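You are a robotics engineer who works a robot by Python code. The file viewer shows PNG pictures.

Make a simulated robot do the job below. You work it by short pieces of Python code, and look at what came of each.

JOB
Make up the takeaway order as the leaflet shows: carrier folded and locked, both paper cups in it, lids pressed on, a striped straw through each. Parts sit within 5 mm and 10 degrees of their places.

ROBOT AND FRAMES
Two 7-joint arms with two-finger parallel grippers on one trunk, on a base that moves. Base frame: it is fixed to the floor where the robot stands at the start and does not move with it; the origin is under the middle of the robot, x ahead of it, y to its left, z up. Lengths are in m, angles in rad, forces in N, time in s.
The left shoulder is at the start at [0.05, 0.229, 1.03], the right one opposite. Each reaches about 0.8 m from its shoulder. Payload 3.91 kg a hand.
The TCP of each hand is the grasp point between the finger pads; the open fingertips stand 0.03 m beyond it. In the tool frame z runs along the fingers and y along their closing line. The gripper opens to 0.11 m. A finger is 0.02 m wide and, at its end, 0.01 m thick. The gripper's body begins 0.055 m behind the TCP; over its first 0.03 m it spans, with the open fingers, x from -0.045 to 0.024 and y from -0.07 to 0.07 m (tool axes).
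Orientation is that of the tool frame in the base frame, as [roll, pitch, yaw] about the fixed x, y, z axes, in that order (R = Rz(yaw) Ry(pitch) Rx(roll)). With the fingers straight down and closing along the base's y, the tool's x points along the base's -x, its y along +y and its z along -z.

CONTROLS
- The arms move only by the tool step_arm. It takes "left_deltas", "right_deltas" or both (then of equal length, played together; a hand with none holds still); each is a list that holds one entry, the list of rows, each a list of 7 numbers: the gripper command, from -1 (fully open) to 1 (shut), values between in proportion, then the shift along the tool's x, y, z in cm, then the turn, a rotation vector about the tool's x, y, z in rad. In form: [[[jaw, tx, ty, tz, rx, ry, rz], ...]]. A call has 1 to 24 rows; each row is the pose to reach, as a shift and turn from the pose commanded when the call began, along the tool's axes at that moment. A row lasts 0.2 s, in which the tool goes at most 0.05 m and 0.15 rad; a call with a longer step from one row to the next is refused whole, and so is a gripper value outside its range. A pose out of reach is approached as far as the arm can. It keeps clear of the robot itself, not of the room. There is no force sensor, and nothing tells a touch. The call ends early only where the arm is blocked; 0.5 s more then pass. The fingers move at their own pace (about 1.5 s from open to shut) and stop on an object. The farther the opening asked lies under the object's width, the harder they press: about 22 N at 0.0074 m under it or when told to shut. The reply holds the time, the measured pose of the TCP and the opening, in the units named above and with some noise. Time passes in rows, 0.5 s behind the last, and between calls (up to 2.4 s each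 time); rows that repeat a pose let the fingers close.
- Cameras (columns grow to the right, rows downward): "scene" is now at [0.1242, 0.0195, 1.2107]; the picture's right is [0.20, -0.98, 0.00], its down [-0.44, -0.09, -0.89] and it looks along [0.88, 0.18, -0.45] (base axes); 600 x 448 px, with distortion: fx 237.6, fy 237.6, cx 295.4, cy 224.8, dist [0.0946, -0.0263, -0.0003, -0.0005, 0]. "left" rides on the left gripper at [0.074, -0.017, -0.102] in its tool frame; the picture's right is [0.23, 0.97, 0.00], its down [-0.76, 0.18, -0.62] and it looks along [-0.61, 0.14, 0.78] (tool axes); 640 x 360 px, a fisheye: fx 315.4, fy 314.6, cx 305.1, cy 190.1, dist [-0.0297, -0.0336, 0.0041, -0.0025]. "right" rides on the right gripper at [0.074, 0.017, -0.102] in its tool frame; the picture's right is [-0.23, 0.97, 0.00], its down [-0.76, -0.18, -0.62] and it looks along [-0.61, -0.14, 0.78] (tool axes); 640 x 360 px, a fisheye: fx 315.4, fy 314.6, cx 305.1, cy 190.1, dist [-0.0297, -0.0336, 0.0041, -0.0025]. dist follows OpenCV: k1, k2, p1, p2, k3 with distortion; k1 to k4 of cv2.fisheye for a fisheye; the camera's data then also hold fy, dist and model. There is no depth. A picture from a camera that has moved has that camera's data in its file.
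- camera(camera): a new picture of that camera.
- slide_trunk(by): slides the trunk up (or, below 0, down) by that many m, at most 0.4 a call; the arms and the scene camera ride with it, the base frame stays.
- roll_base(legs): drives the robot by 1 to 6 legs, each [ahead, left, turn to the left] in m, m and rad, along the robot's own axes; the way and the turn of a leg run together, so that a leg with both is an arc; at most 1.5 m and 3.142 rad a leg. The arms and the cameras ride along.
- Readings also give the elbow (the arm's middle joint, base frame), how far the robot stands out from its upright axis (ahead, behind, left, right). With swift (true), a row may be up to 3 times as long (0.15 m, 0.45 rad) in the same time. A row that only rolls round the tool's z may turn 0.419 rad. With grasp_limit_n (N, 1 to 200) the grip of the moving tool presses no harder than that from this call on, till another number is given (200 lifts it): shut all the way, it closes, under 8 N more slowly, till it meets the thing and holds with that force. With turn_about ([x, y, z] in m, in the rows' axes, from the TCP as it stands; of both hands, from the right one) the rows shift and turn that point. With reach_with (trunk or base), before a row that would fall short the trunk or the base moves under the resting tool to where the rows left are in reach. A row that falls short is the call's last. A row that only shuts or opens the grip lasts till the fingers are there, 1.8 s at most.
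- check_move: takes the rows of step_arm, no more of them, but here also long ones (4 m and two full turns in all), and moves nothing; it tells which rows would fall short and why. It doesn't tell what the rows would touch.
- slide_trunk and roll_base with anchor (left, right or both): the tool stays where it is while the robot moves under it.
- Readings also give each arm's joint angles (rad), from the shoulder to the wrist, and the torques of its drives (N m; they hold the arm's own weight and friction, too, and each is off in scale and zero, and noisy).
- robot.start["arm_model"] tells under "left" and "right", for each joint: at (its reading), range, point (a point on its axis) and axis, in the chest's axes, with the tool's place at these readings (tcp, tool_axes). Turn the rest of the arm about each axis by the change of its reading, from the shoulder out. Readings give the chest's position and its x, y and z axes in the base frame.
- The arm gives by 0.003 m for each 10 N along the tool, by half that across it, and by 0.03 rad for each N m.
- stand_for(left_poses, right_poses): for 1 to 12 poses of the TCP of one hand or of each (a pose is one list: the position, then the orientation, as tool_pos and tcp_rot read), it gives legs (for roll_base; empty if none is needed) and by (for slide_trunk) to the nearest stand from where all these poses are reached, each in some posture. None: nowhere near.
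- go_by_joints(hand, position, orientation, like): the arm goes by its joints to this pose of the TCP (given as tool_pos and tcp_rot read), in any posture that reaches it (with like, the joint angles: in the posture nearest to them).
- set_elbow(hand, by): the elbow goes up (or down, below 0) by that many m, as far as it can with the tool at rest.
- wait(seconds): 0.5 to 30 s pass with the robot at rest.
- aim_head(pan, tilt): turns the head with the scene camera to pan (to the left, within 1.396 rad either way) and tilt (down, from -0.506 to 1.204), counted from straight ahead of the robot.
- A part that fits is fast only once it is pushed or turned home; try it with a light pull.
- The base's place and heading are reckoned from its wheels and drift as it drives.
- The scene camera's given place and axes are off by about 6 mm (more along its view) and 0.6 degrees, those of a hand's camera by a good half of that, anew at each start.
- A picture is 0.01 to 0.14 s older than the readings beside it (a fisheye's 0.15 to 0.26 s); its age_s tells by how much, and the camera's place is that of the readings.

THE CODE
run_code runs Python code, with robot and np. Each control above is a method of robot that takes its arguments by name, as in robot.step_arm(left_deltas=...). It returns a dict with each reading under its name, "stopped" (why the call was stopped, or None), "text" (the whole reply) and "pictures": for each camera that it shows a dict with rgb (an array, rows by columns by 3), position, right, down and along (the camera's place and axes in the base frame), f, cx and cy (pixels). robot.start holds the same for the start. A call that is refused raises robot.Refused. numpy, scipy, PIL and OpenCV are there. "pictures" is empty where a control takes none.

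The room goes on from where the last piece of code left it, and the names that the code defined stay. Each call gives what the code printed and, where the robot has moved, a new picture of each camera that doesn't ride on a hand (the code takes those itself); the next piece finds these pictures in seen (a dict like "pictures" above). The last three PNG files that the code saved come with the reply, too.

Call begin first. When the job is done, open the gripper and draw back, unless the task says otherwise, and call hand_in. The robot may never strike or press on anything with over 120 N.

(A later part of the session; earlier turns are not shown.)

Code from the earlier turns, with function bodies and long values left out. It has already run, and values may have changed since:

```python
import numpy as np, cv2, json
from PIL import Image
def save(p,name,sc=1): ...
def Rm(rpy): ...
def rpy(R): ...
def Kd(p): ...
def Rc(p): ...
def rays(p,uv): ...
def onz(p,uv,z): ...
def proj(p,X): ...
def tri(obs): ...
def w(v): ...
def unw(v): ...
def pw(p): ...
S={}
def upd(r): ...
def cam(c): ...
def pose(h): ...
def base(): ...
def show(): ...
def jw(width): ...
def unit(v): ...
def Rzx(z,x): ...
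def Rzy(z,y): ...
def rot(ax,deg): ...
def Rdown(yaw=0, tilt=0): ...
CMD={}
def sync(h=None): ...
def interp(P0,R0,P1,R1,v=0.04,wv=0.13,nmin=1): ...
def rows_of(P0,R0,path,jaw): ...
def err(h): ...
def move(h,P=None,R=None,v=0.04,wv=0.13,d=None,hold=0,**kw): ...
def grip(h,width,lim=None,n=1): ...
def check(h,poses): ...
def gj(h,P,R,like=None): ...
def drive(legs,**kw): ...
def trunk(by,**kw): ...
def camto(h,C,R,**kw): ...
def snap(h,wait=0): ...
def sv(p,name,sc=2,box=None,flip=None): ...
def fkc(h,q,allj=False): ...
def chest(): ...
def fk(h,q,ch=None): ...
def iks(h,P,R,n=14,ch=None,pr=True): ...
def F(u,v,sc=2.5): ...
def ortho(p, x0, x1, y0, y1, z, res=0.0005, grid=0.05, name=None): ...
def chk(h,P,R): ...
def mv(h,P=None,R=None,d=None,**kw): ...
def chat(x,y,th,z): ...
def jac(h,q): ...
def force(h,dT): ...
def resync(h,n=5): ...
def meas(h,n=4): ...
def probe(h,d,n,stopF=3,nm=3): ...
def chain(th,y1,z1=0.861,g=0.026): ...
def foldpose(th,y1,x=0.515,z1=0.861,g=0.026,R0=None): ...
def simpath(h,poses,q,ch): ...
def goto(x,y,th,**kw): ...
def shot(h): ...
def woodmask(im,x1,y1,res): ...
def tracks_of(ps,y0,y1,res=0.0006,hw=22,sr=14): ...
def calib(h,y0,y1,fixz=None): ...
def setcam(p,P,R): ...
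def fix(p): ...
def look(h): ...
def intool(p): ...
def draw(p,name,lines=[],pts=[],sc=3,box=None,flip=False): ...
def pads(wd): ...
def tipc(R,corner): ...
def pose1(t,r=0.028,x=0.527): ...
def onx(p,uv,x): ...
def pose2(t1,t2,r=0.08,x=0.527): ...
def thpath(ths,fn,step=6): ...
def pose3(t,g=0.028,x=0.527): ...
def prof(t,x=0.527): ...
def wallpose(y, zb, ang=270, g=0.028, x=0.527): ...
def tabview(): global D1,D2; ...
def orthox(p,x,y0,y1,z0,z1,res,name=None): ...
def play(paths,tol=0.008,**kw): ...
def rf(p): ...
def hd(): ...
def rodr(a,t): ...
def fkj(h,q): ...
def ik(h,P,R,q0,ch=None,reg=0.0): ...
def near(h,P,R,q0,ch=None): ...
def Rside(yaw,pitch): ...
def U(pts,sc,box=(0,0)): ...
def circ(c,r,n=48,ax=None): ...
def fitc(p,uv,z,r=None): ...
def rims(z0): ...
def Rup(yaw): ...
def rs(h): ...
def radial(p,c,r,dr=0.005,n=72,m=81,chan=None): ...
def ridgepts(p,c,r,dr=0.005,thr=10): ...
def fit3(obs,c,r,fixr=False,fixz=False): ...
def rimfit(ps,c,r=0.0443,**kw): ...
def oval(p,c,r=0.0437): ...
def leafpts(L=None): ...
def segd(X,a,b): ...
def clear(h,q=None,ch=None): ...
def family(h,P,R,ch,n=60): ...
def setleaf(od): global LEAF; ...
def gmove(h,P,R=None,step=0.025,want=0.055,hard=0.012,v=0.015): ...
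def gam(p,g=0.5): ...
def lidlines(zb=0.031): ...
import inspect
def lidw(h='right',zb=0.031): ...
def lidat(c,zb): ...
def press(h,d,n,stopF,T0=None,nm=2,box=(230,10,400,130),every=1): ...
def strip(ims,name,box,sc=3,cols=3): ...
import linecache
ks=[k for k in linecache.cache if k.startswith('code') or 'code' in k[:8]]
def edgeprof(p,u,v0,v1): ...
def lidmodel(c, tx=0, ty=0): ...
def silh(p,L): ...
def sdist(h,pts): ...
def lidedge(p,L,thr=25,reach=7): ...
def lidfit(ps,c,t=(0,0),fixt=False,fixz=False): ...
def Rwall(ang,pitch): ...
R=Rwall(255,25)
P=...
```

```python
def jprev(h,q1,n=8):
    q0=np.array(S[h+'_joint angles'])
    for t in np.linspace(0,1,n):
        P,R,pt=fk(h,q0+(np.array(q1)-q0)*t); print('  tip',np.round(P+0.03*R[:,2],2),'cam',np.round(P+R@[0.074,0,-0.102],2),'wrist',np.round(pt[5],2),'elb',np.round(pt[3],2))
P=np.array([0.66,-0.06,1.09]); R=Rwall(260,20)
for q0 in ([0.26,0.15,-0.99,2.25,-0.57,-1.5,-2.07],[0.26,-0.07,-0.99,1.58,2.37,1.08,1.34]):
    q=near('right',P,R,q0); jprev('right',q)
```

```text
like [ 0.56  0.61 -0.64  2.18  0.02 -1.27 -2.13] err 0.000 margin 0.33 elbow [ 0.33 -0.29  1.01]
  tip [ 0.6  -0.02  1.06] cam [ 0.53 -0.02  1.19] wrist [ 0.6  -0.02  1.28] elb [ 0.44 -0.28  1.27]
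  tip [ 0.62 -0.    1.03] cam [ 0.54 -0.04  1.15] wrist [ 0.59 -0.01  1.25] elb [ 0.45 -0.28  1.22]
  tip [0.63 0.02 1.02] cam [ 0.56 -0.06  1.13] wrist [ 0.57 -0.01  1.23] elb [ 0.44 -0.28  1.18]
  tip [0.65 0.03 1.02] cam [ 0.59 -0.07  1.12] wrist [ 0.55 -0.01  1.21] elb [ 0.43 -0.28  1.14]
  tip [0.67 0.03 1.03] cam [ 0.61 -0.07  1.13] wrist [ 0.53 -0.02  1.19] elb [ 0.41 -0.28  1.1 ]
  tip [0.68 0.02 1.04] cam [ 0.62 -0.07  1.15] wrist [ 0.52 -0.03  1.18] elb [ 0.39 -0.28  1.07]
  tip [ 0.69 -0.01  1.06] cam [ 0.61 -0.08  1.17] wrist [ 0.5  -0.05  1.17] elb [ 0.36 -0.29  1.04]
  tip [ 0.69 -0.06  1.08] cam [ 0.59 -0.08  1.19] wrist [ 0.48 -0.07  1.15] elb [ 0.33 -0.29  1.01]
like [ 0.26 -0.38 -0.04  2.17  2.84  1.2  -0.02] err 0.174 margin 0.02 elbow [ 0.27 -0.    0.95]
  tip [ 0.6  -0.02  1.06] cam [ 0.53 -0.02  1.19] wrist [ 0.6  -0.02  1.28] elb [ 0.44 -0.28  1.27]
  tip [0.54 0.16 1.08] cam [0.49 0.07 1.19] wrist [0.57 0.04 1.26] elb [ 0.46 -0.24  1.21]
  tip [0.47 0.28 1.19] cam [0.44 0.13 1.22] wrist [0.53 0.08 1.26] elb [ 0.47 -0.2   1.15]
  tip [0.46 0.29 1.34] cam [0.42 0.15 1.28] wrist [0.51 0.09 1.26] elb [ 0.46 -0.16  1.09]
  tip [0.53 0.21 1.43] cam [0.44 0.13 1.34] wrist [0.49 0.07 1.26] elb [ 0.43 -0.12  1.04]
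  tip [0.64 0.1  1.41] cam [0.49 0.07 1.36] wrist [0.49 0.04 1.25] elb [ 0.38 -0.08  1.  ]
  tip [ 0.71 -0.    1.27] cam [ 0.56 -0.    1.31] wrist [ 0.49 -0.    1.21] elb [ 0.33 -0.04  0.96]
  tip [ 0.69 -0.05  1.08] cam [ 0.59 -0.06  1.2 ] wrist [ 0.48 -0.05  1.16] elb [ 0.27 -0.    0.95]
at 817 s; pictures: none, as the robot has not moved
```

```python
P=np.array([0.66,-0.06,1.09]); R=Rwall(260,20)
gj('right',P,R,[0.56,0.61,-0.64,2.18,0.02,-1.27,-2.13])
mv('left',[0.705,0.295,0.965],Rside(-80,15),v=0.02)
grip('left',0.11)
ok=mv('right',[0.54,0.0,1.02],Rwall(265,20),v=0.03)
if ok: ok=mv('right',[0.52,0.15,0.93],Rwall(265,15),v=0.02)
grip('right',0.11,lim=200)
show()
D1=look('right'); sv(D1,'a.png',2)
D2=look('left'); sv(D2,'b.png',2)
```

```text
left width 0.1099
right width 0.1101
left [0.7048 0.2949 0.9643] z [ 0.1653 -0.9514 -0.2598] y [-0.9852 -0.1715  0.0009] w 0.1099 elb [0.3774 0.5008 1.0541] q [ 0.82  0.58 -0.72  0.95 -0.94  1.26 -1.58]
right [0.5199 0.1505 0.93  ] z [ 0.9659  0.0237 -0.2577] y [ 0.001  -0.9961 -0.0879] w 0.1101 elb [ 0.3745 -0.1527  0.9863] q [ 0.7   0.17 -1.68  1.86 -0.64 -1.71 -1.47]
base [0.129  0.1043 0.007 ] chest [0.1247 0.1073 1.2231] t 828.8 out [0.652, 0.295, 0.46, 0.315]
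at 830 s; pictures: scene, a.png, b.png
```

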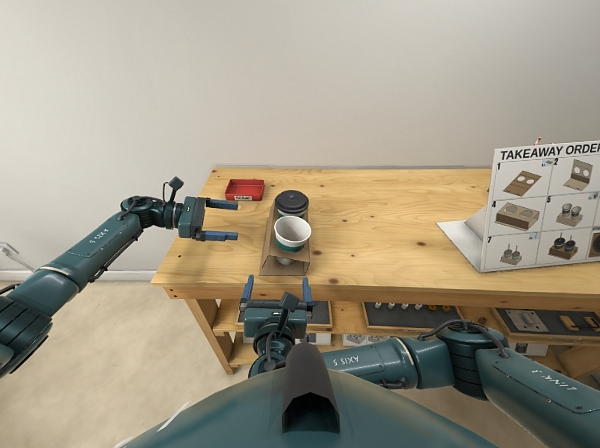

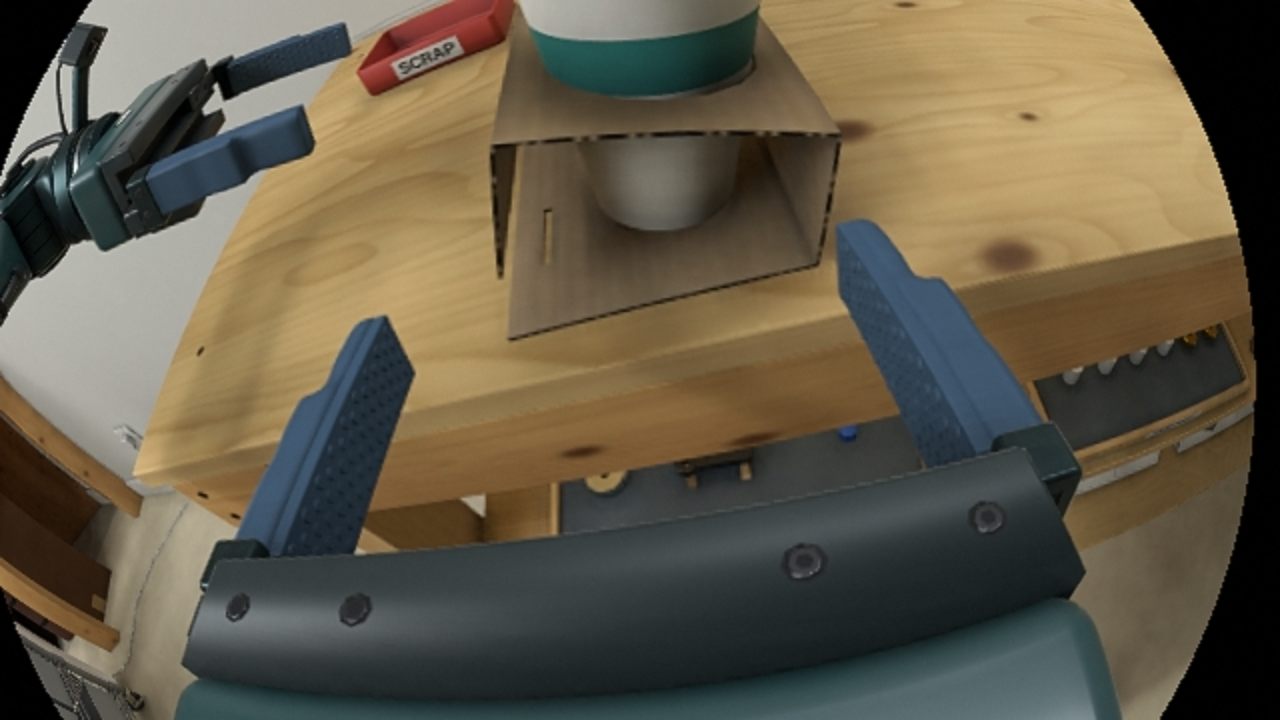

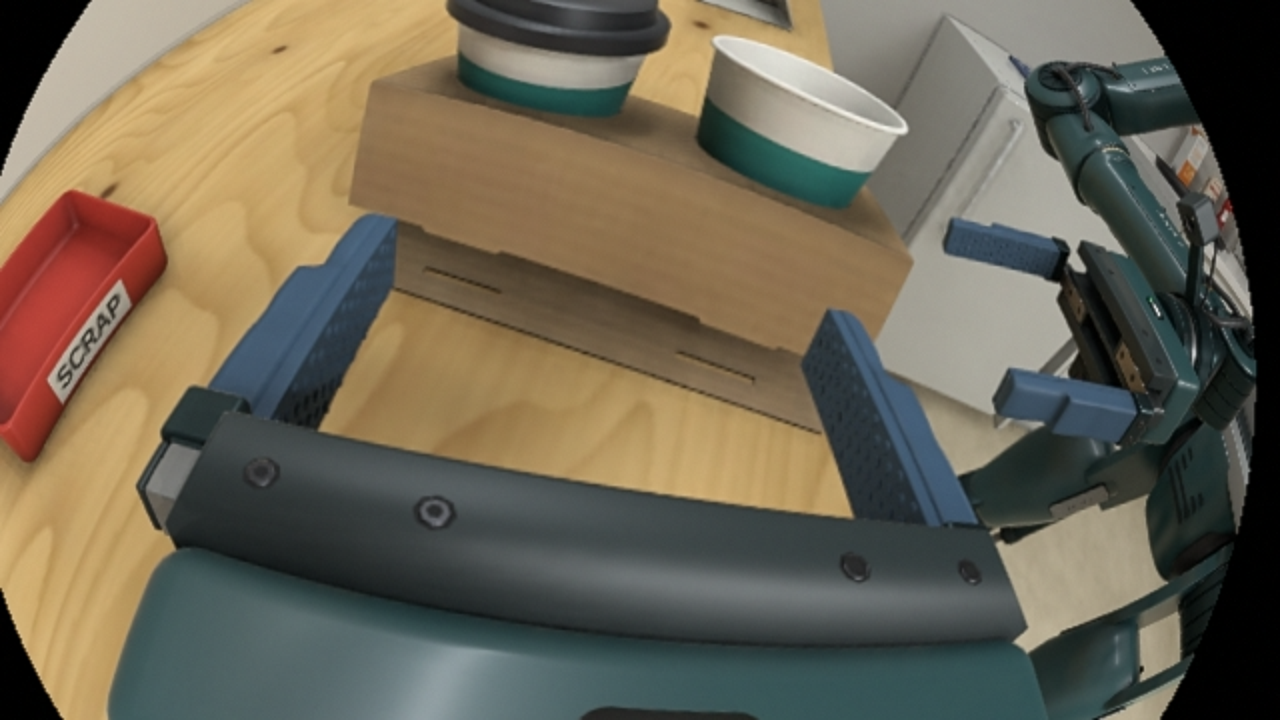

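```python
print(onz(D1,U([(510,339),(818,266),(548,210),(548,264),(516,160)],2),0.861))
print(onz(D2,U([(821,433),(398,291),(425,269),(500,292),(678,352),(755,380)],2),0.861))
X0=onz(D1,U([(510,339),(818,266)],2),0.861)[:,0].mean()
e=onx(D1,U([(510,339),(818,266),(839,136),(492,147),(500,274)],2),X0); print(e)
d=np.diff(e[1:,1:],axis=0); ang=np.degrees(np.arctan2(d[:,1],-d[:,0]))%360; print(ang,np.diff(np.r_[0,ang]),np.linalg.norm(d,axis=1))
orthox(D1,X0,0.05,0.22,0.84,0.95,0.00015,'a.png');
ortho(D1,0.58,0.70,0.07,0.22,0.862,0.00015,grid=0.02,name='b.png');
ortho(D2,0.58,0.85,0.15,0.23,0.862,0.00025,grid=0.02,name='c.png');
```

```text
[[0.6031 0.2076 0.861 ]
 [0.6012 0.0892 0.861 ]
 [0.6763 0.1925 0.861 ]
 [0.6392 0.192  0.861 ]
 [0.7298 0.2117 0.861 ]]
[[0.6038 0.2072 0.861 ]
 [0.7995 0.2075 0.861 ]
 [0.7942 0.1903 0.861 ]
 [0.7579 0.1897 0.861 ]
 [0.6753 0.1899 0.861 ]
 [0.6382 0.1905 0.861 ]]
[[0.6021 0.2071 0.862 ]
 [0.6021 0.089  0.86  ]
 [0.6021 0.0775 0.9147]
 [0.6021 0.1768 0.9427]
 [0.6021 0.1959 0.8948]]
[ 78.1511 164.284  248.2432] [78.1511 86.1329 83.9592] [0.056  0.1032 0.0516]
at 830 s; pictures: a.png, b.png, c.png
```

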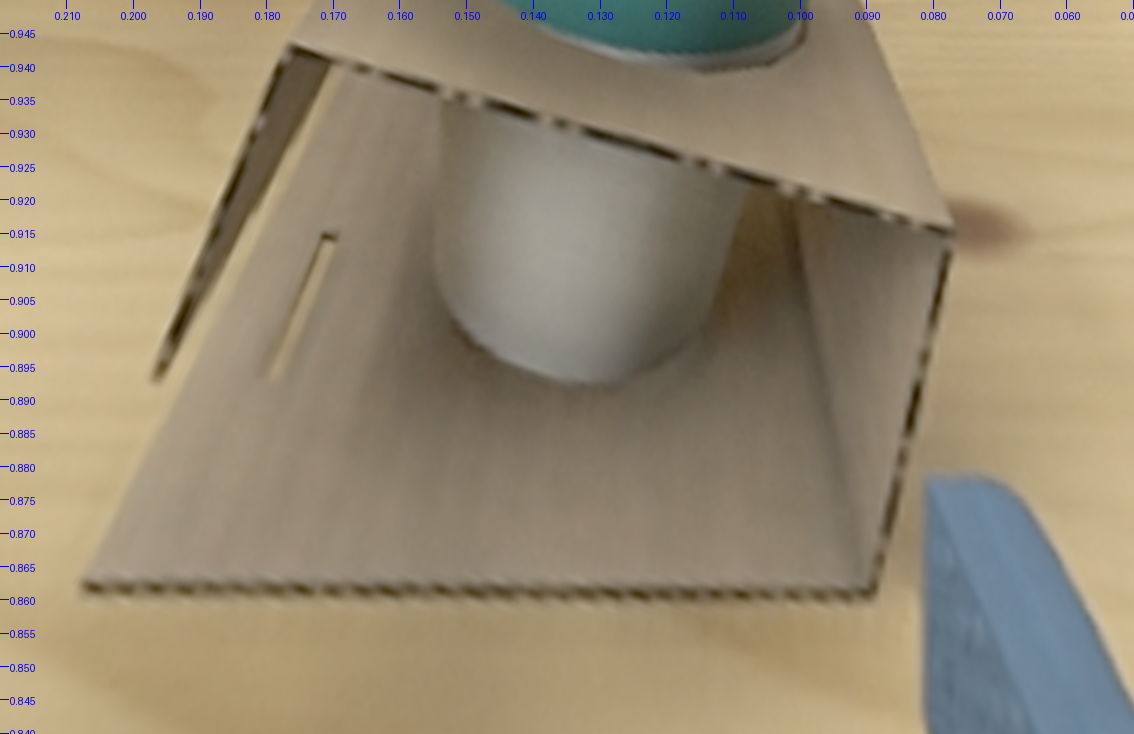

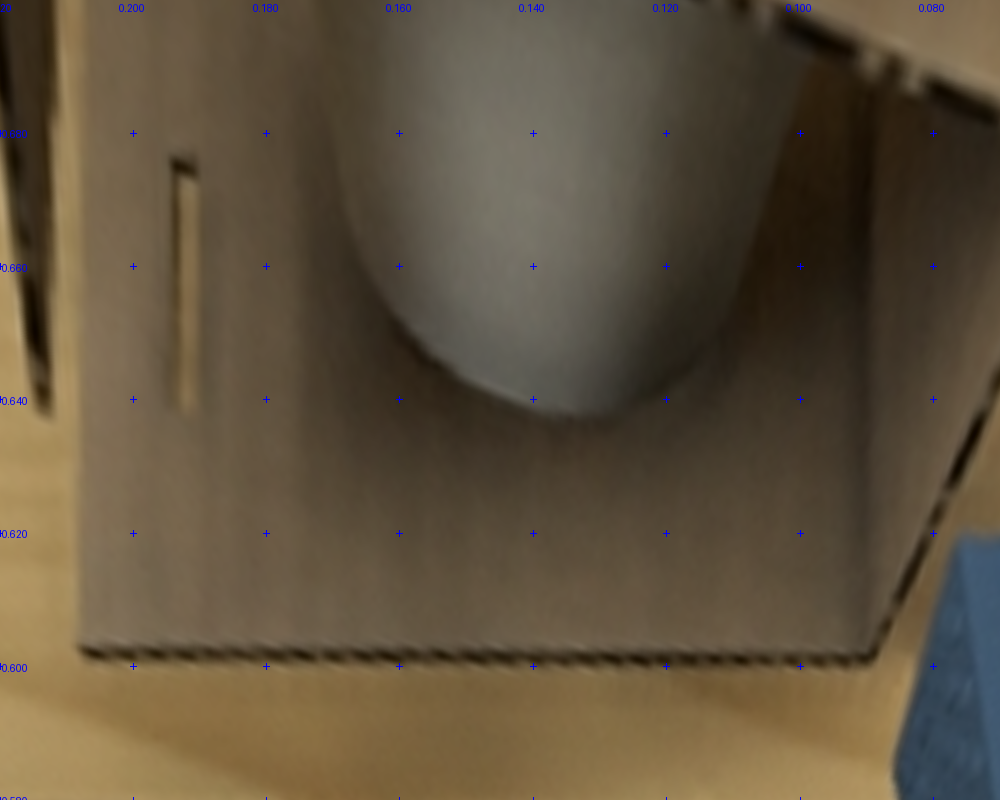

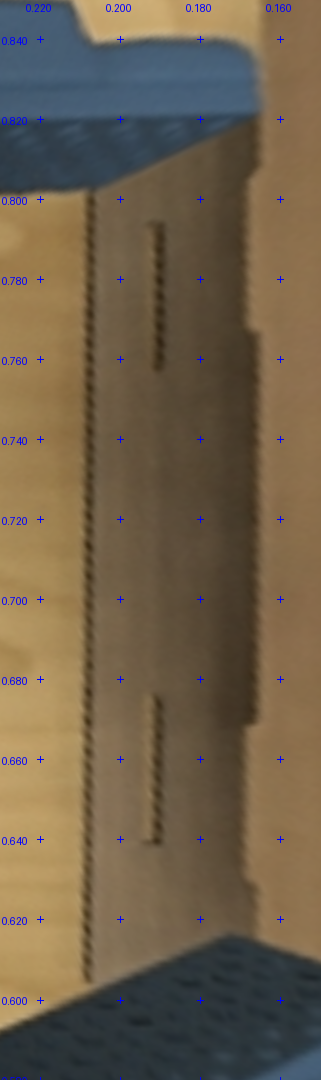

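```python
XE=0.602; Y1=0.0893; YS=0.1922; PW=15
def wp(y3,z3,ang,g=0.033,ins=0.022):
    # (y3,z3): third crease
    a=np.radians(ang); dv=np.array([-np.cos(a),np.sin(a)]); G=np.array([y3,z3])+g*dv
    R=Rwall(ang,PW); return np.array([XE+ins,G[0],G[1]])-0.03*R[:,2],R
def wpb(y,zb,ang,**kw):
    a=np.radians(ang); dv=np.array([-np.cos(a),np.sin(a)]); h=np.array([y,zb])-0.055*dv
    return wp(h[0],h[1],ang,**kw)
grip('right',0.024)
mv('right',*wp(0.1765,0.9425,248.2,ins=-0.02),v=0.02)
D1=look('right'); 
draw(D1,'a.png',[[[XE,0.1765,0.9425],[XE,0.1965,0.892]]],sc=2)
show()
```

```text
right width 0.0243
left [0.7048 0.2949 0.9643] z [ 0.1673 -0.9511 -0.2598] y [-0.9849 -0.1734  0.0004] w 0.1099 elb [0.378  0.4966 1.0525] q [ 0.82  0.58 -0.72  0.96 -0.94  1.26 -1.57]
right [0.5528 0.1869 0.918 ] z [ 0.9655  0.0972 -0.2417] y [ 0.0006 -0.9286 -0.3711] w 0.0243 elb [ 0.3684 -0.1312  0.9828] q [ 0.68  0.1  -1.61  1.7  -0.65 -1.52 -1.18]
base [0.129  0.1043 0.007 ] chest [0.1254 0.107  1.2228] t 832.8 out [0.652, 0.295, 0.46, 0.295]
at 833 s; pictures: scene, a.png
```

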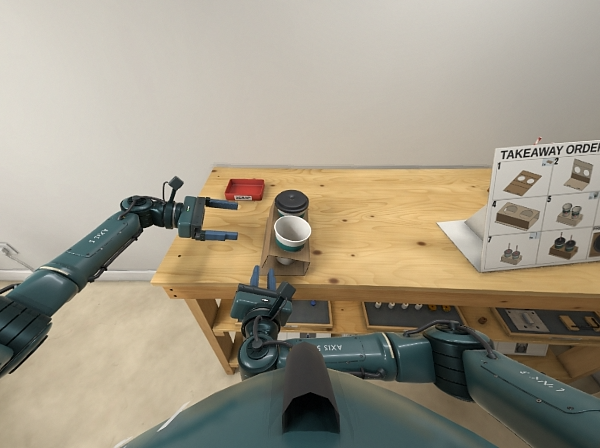

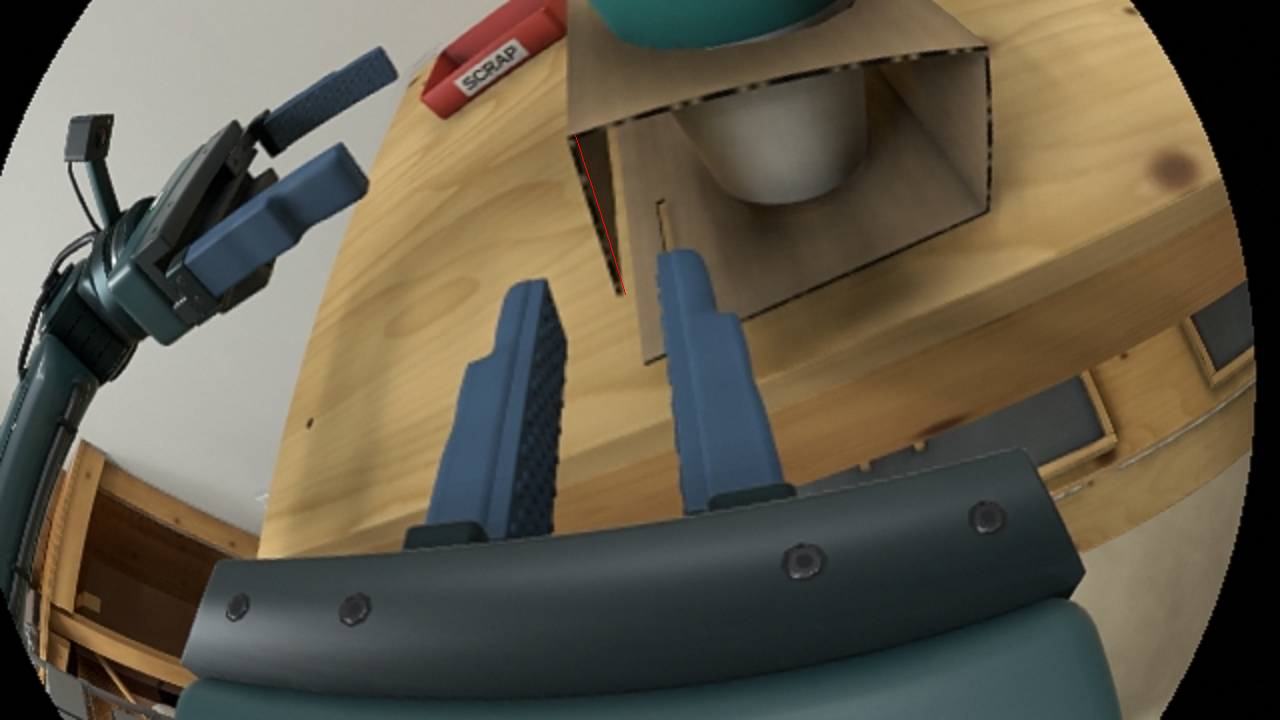

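```python
mv('right',*wp(0.177,0.9425,248.2),v=0.012)
grip('right',0.0)
path=[wp(0.177+(0.190-0.177)*t,0.9425+(0.927-0.9425)*t,248.2+(268-248.2)*t) for t in np.linspace(0,1,13)[1:]]
print(check('right',path))
play({'right':path})
upd(robot.wait(seconds=0.5))
def tabview(n=True):
    global D1,D2
    D1=look('right'); sv(D1,'a.png',2)
    D2=look('left'); sv(D2,'b.png',4,box=(160,0,480,230))
    print(pose('right')[0],CMD['right'][0],S['right_gripper_width'])
tabview()
```

```text
right width 0.0013
every row is in reach
[0.5954 0.1913 0.902 ] [0.595  0.1909 0.9018] 0.0012
at 839 s; pictures: scene, a.png, b.png
```

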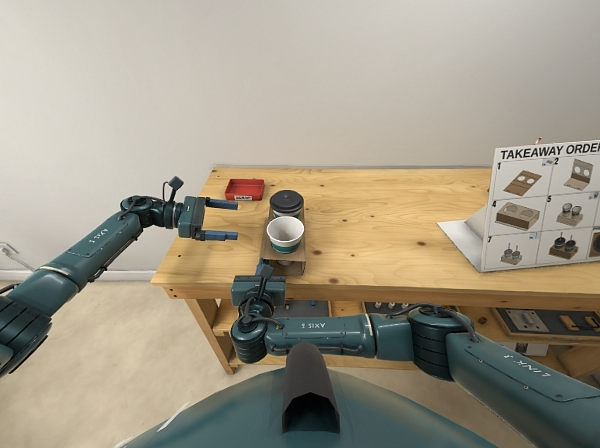

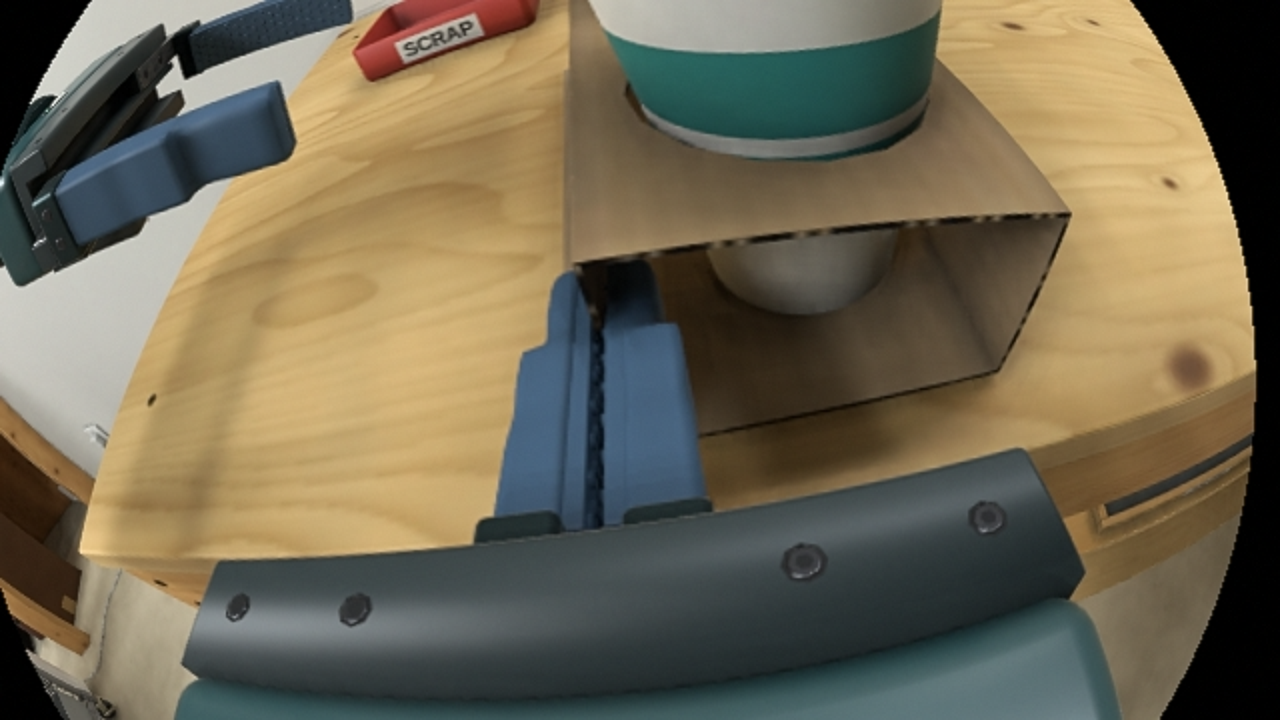

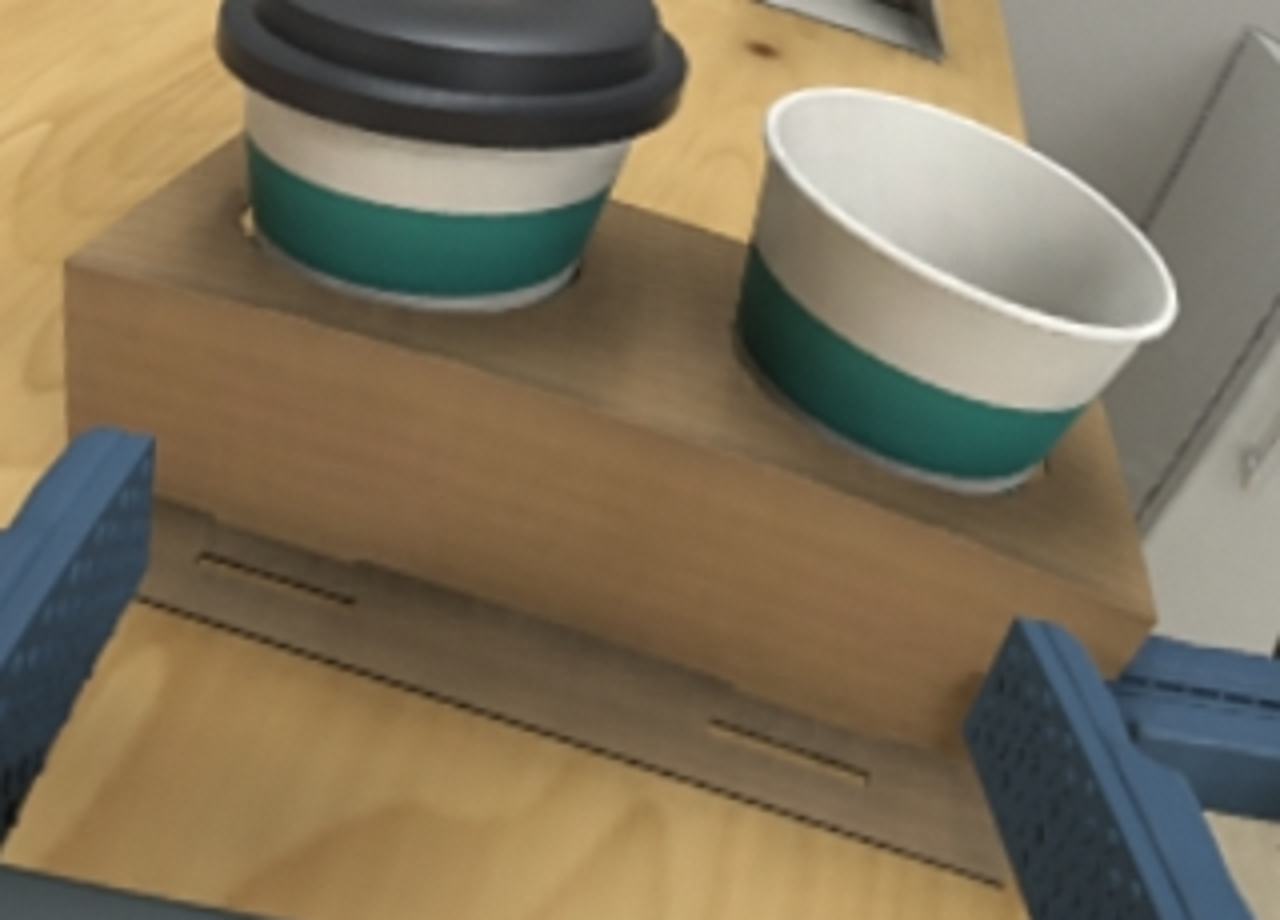

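```python
print(onx(D1,U([(998,371),(1070,214),(576,266),(703,436)],2),XE))
print(onz(D2,U([(1003,886),(140,598),(200,553),(355,601),(710,722),(868,777)],4,(160,0)),0.861))
move('right',*wpb(YS,0.8665,270),v=0.002,wv=0.02)
upd(robot.wait(seconds=0.5)); tabview()
orthox(D1,XE,0.07,0.22,0.84,0.93,0.00015,'a.png');
ortho(D2,0.58,0.85,0.17,0.22,0.862,0.00025,grid=0.02,name='c.png');
```

```text
[[0.602  0.0945 0.8628]
 [0.602  0.0882 0.918 ]
 [0.602  0.1907 0.9272]
 [0.602  0.1773 0.8616]]
[[0.6033 0.2124 0.861 ]
 [0.8007 0.2129 0.861 ]
 [0.7943 0.1953 0.861 ]
 [0.7571 0.1947 0.861 ]
 [0.6757 0.1953 0.861 ]
 [0.6382 0.1954 0.861 ]]
[0.5944 0.1919 0.897 ] [0.595  0.1922 0.8963] 0.0012
at 842 s; pictures: scene, b.png, a.png, c.png
```

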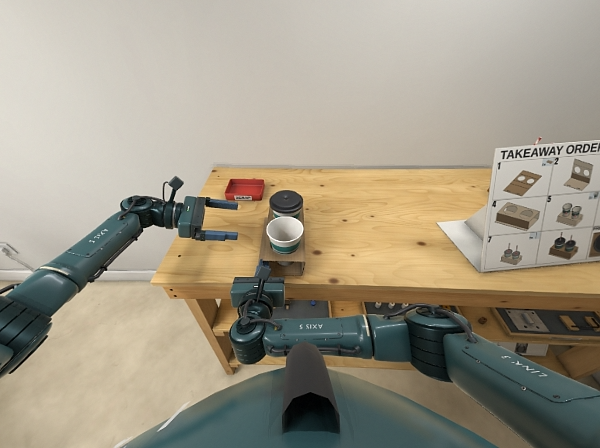

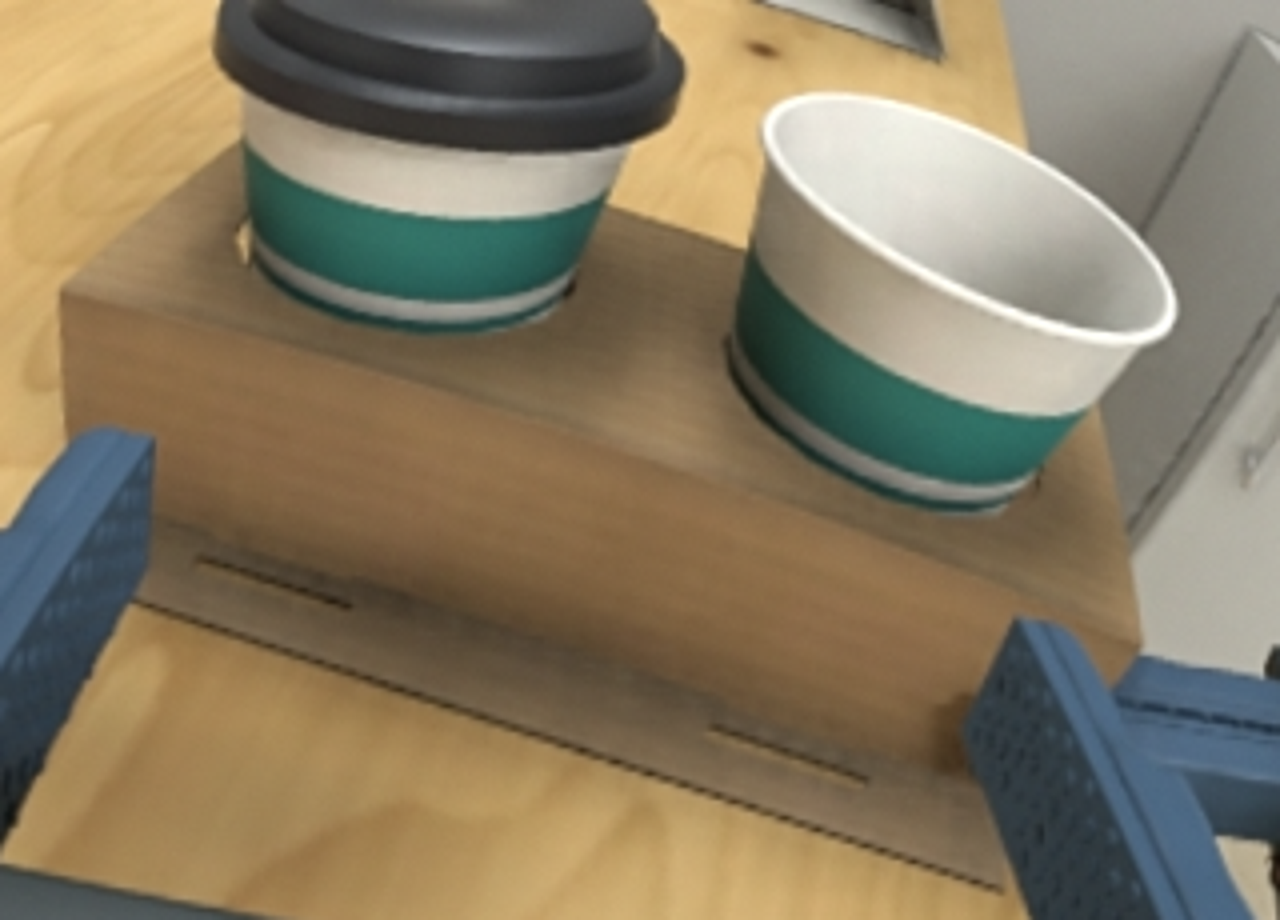

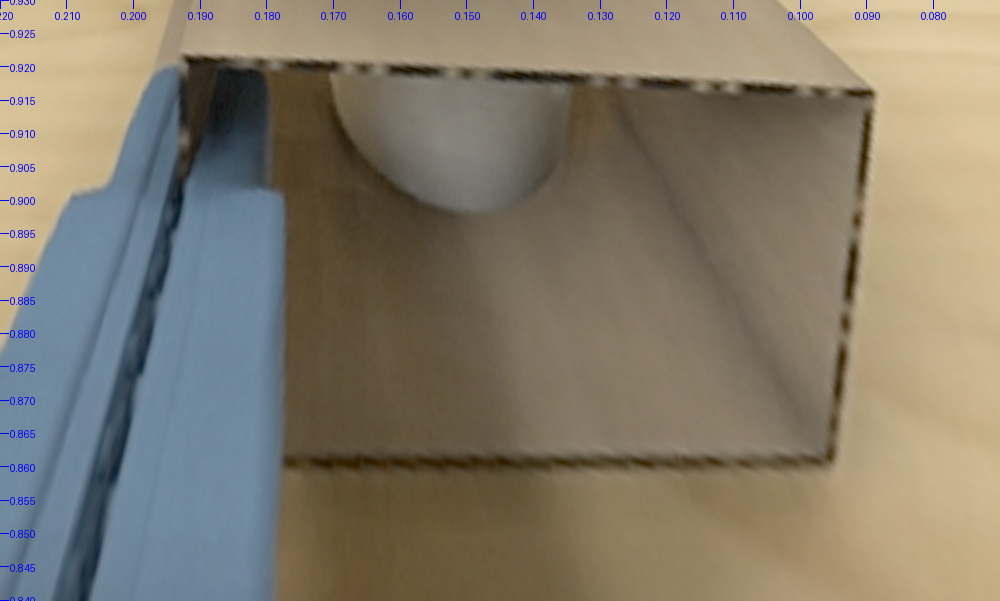

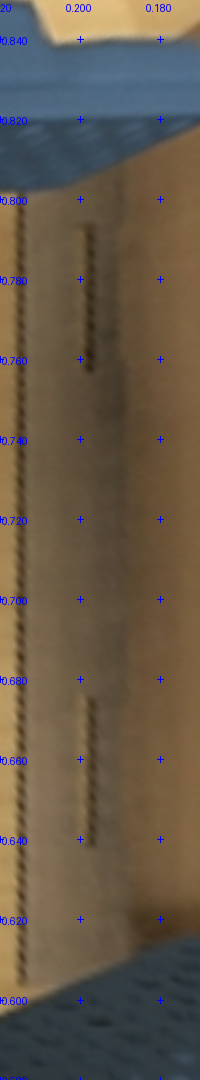

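```python
move('right',*wp(0.1922,0.9208,263.6),v=0.002,wv=0.02)
upd(robot.wait(seconds=0.5)); tabview()
orthox(D1,XE,0.07,0.22,0.84,0.93,0.00015,'a.png');
def tabortho(name='c.png',y0=0.175,y1=0.225):
    im=ortho(D2,0.60,0.82,y0,y1,0.862,0.00016,grid=0.01,name=name)
    I=Image.open(name).rotate(-90,expand=True); I=Image.fromarray((255*(np.array(I)/255.)**0.7).astype(np.uint8)); I.save(name)
tabortho()
```

```text
[0.5964 0.1955 0.896 ] [0.595  0.195  0.8957] 0.0012
at 845 s; pictures: scene, b.png, a.png, c.png
```

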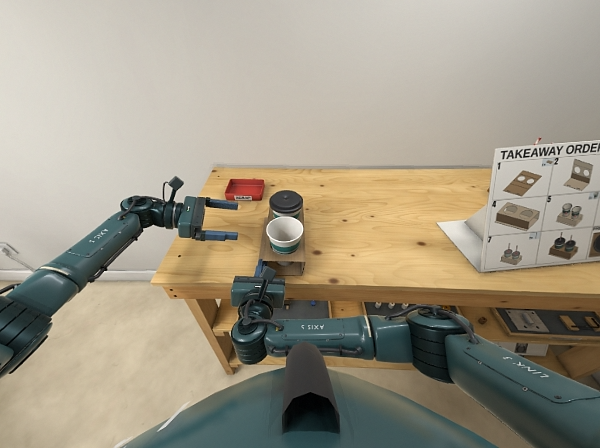

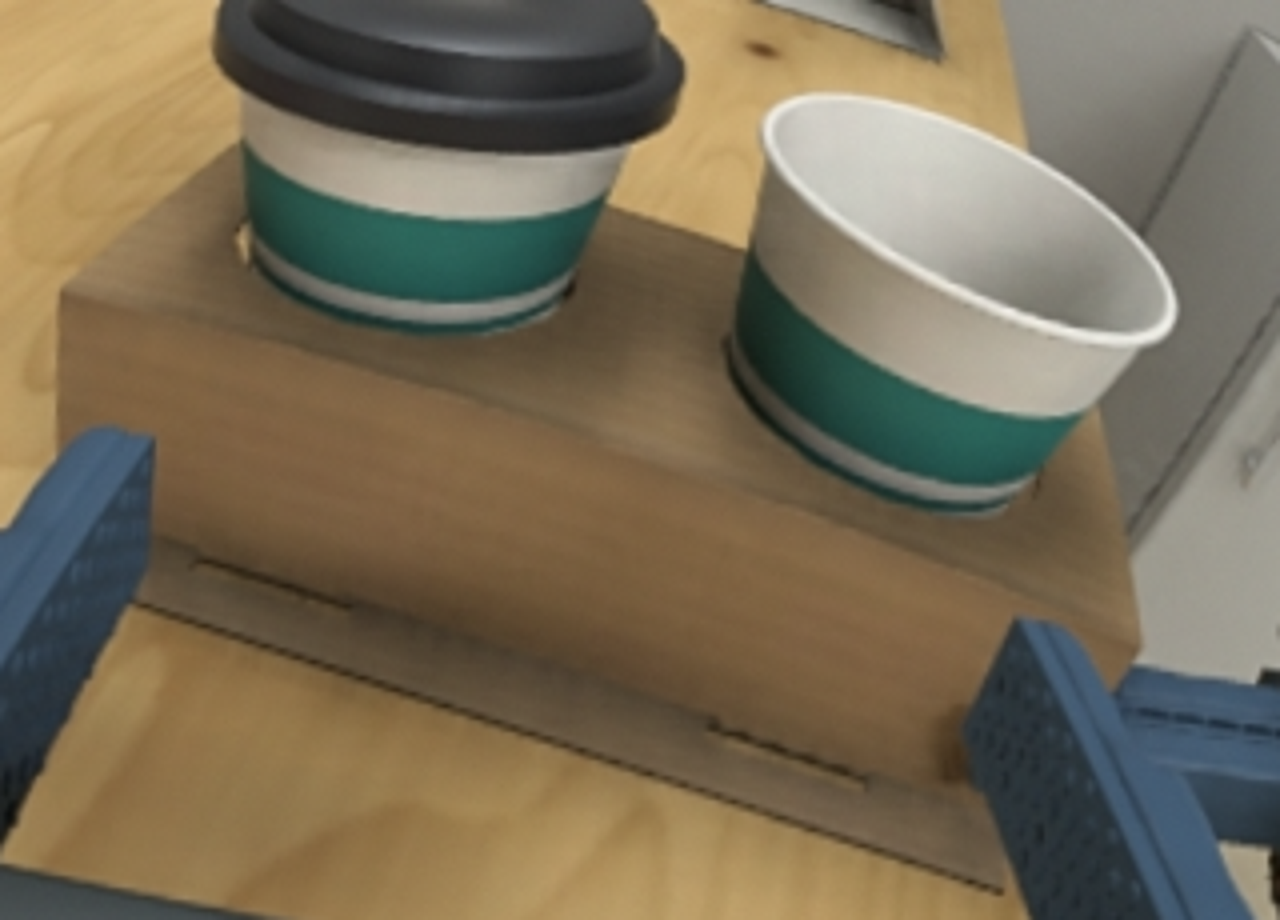

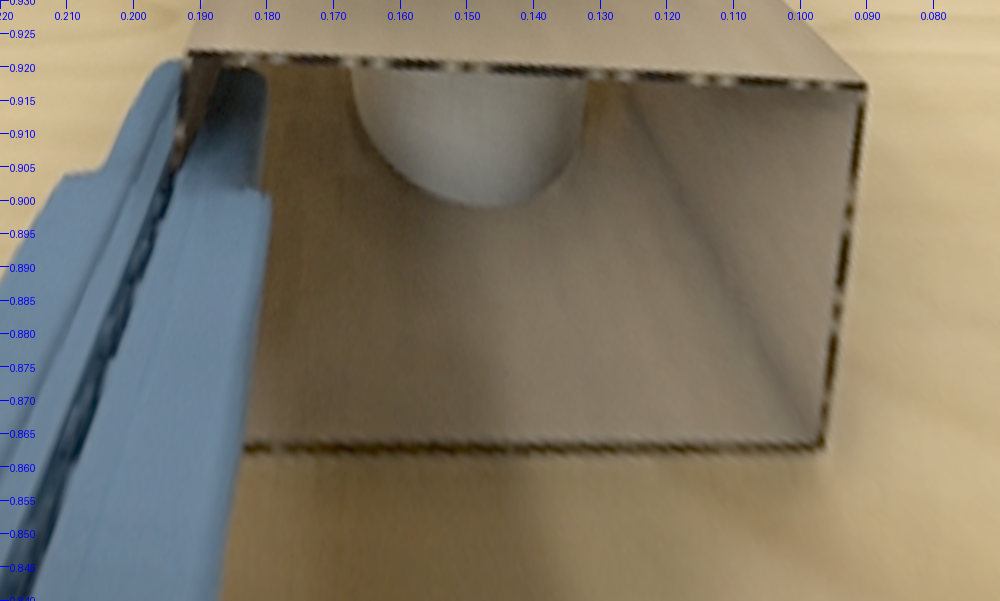

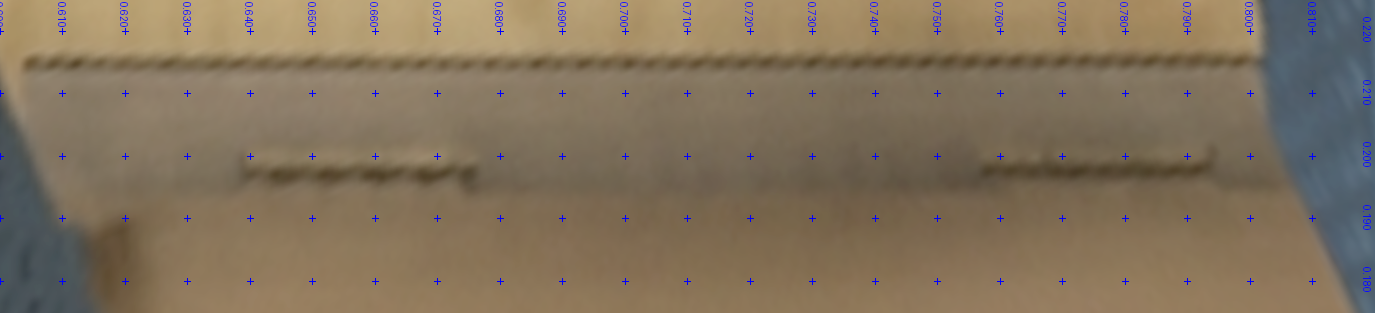

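```python
move('right',d=[0,0.0005,0])
T0,ims=press('right',[0,0,-0.001],8,4,nm=3)
strip(ims,'a.png',(185,120,425,230),sc=3,cols=2)
D2=ims[-1]; tabortho()
```

```text
0 cmd [0.595  0.1955 0.8947] meas [0.5947 0.1963 0.896 ] fk [0.5962 0.1951 0.8954] F [0.3 0.1 0.1] chest 1.2231
1 cmd [0.595  0.1955 0.8937] meas [0.5954 0.1954 0.8941] fk [0.5965 0.1946 0.8938] F [-0.   0.5 -0.3] chest 1.2231
2 cmd [0.595  0.1955 0.8927] meas [0.5949 0.1948 0.8924] fk [0.5969 0.1946 0.8934] F [ 0.8  0.7 -0.4] chest 1.2231
3 cmd [0.595  0.1955 0.8917] meas [0.5956 0.1941 0.8924] fk [0.5961 0.1954 0.8922] F [0.4 0.  0.3] chest 1.2231
4 cmd [0.595  0.1955 0.8907] meas [0.5956 0.1941 0.8922] fk [0.5964 0.1949 0.8919] F [ 0.3 -0.1  2. ] chest 1.2231
5 cmd [0.595  0.1955 0.8897] meas [0.5956 0.1941 0.8922] fk [0.5967 0.1948 0.8918] F [-0.4 -0.9  4.7] chest 1.2231
at 861 s; pictures: scene, a.png, c.png
```

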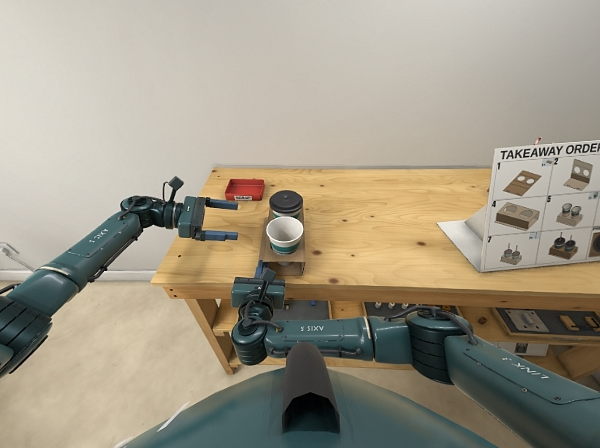

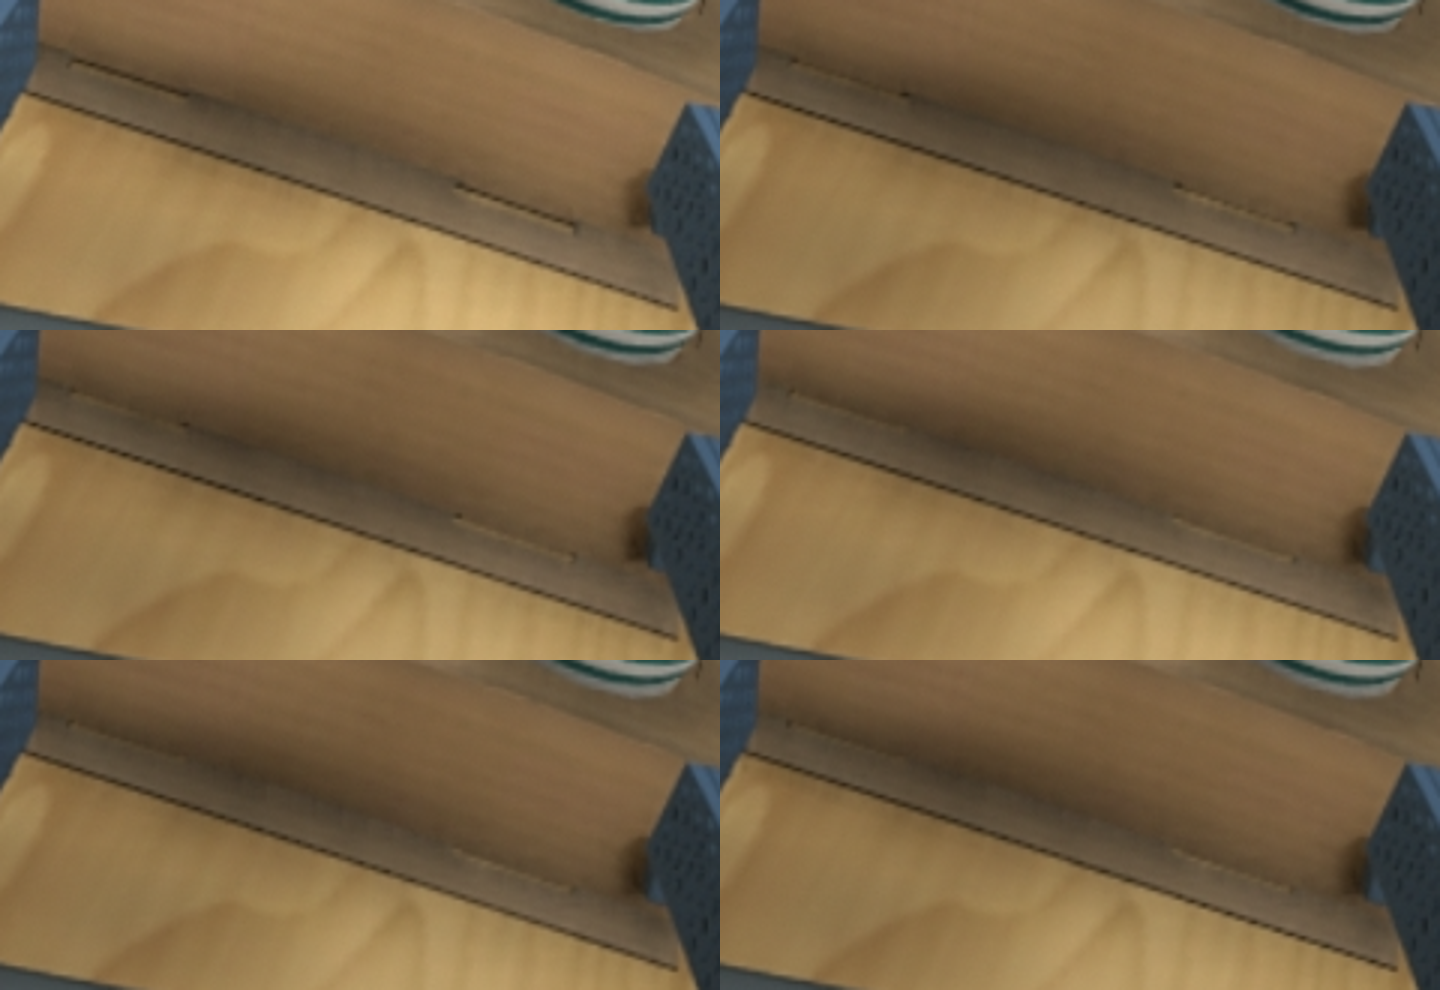

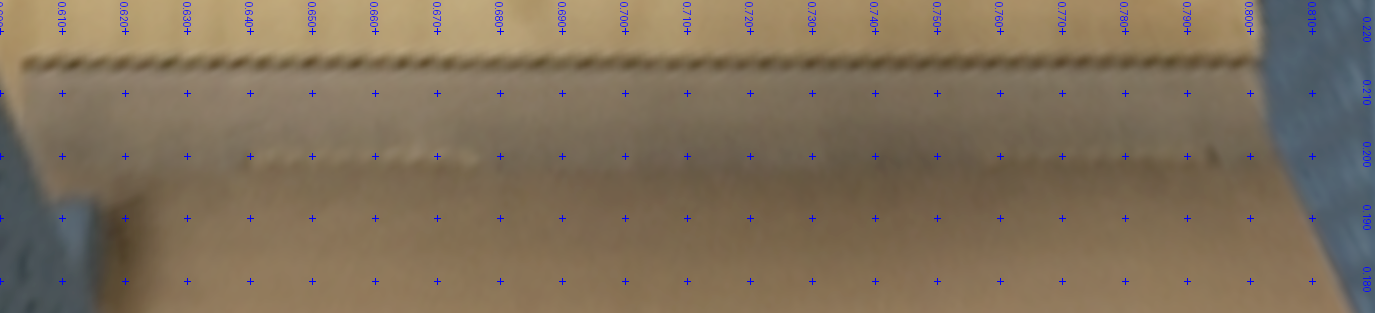

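```python
YS=0.1988
print(wpb(YS,0.8601,263.6)[0],CMD['right'][0])
move('right',*wpb(YS,0.8614,263.6),v=0.002)
play({'right':[wpb(YS,0.8614,a) for a in np.linspace(263.6,270,11)[1:]]})
P,R,T=meas('right',3); print(P,CMD['right'][0],force('right',T-T0))
tabview(); orthox(D1,XE,0.07,0.22,0.84,0.93,0.00015,'a.png'); tabortho()
```

```text
[0.595  0.1955 0.8897] [0.595  0.1955 0.8897]
[0.5951 0.1976 0.8939] [0.595  0.1988 0.8912] [-0.4298 -1.2485  6.9824]
[0.5951 0.1976 0.8939] [0.595  0.1988 0.8912] 0.0015
at 867 s; pictures: scene, b.png, a.png, c.png
```

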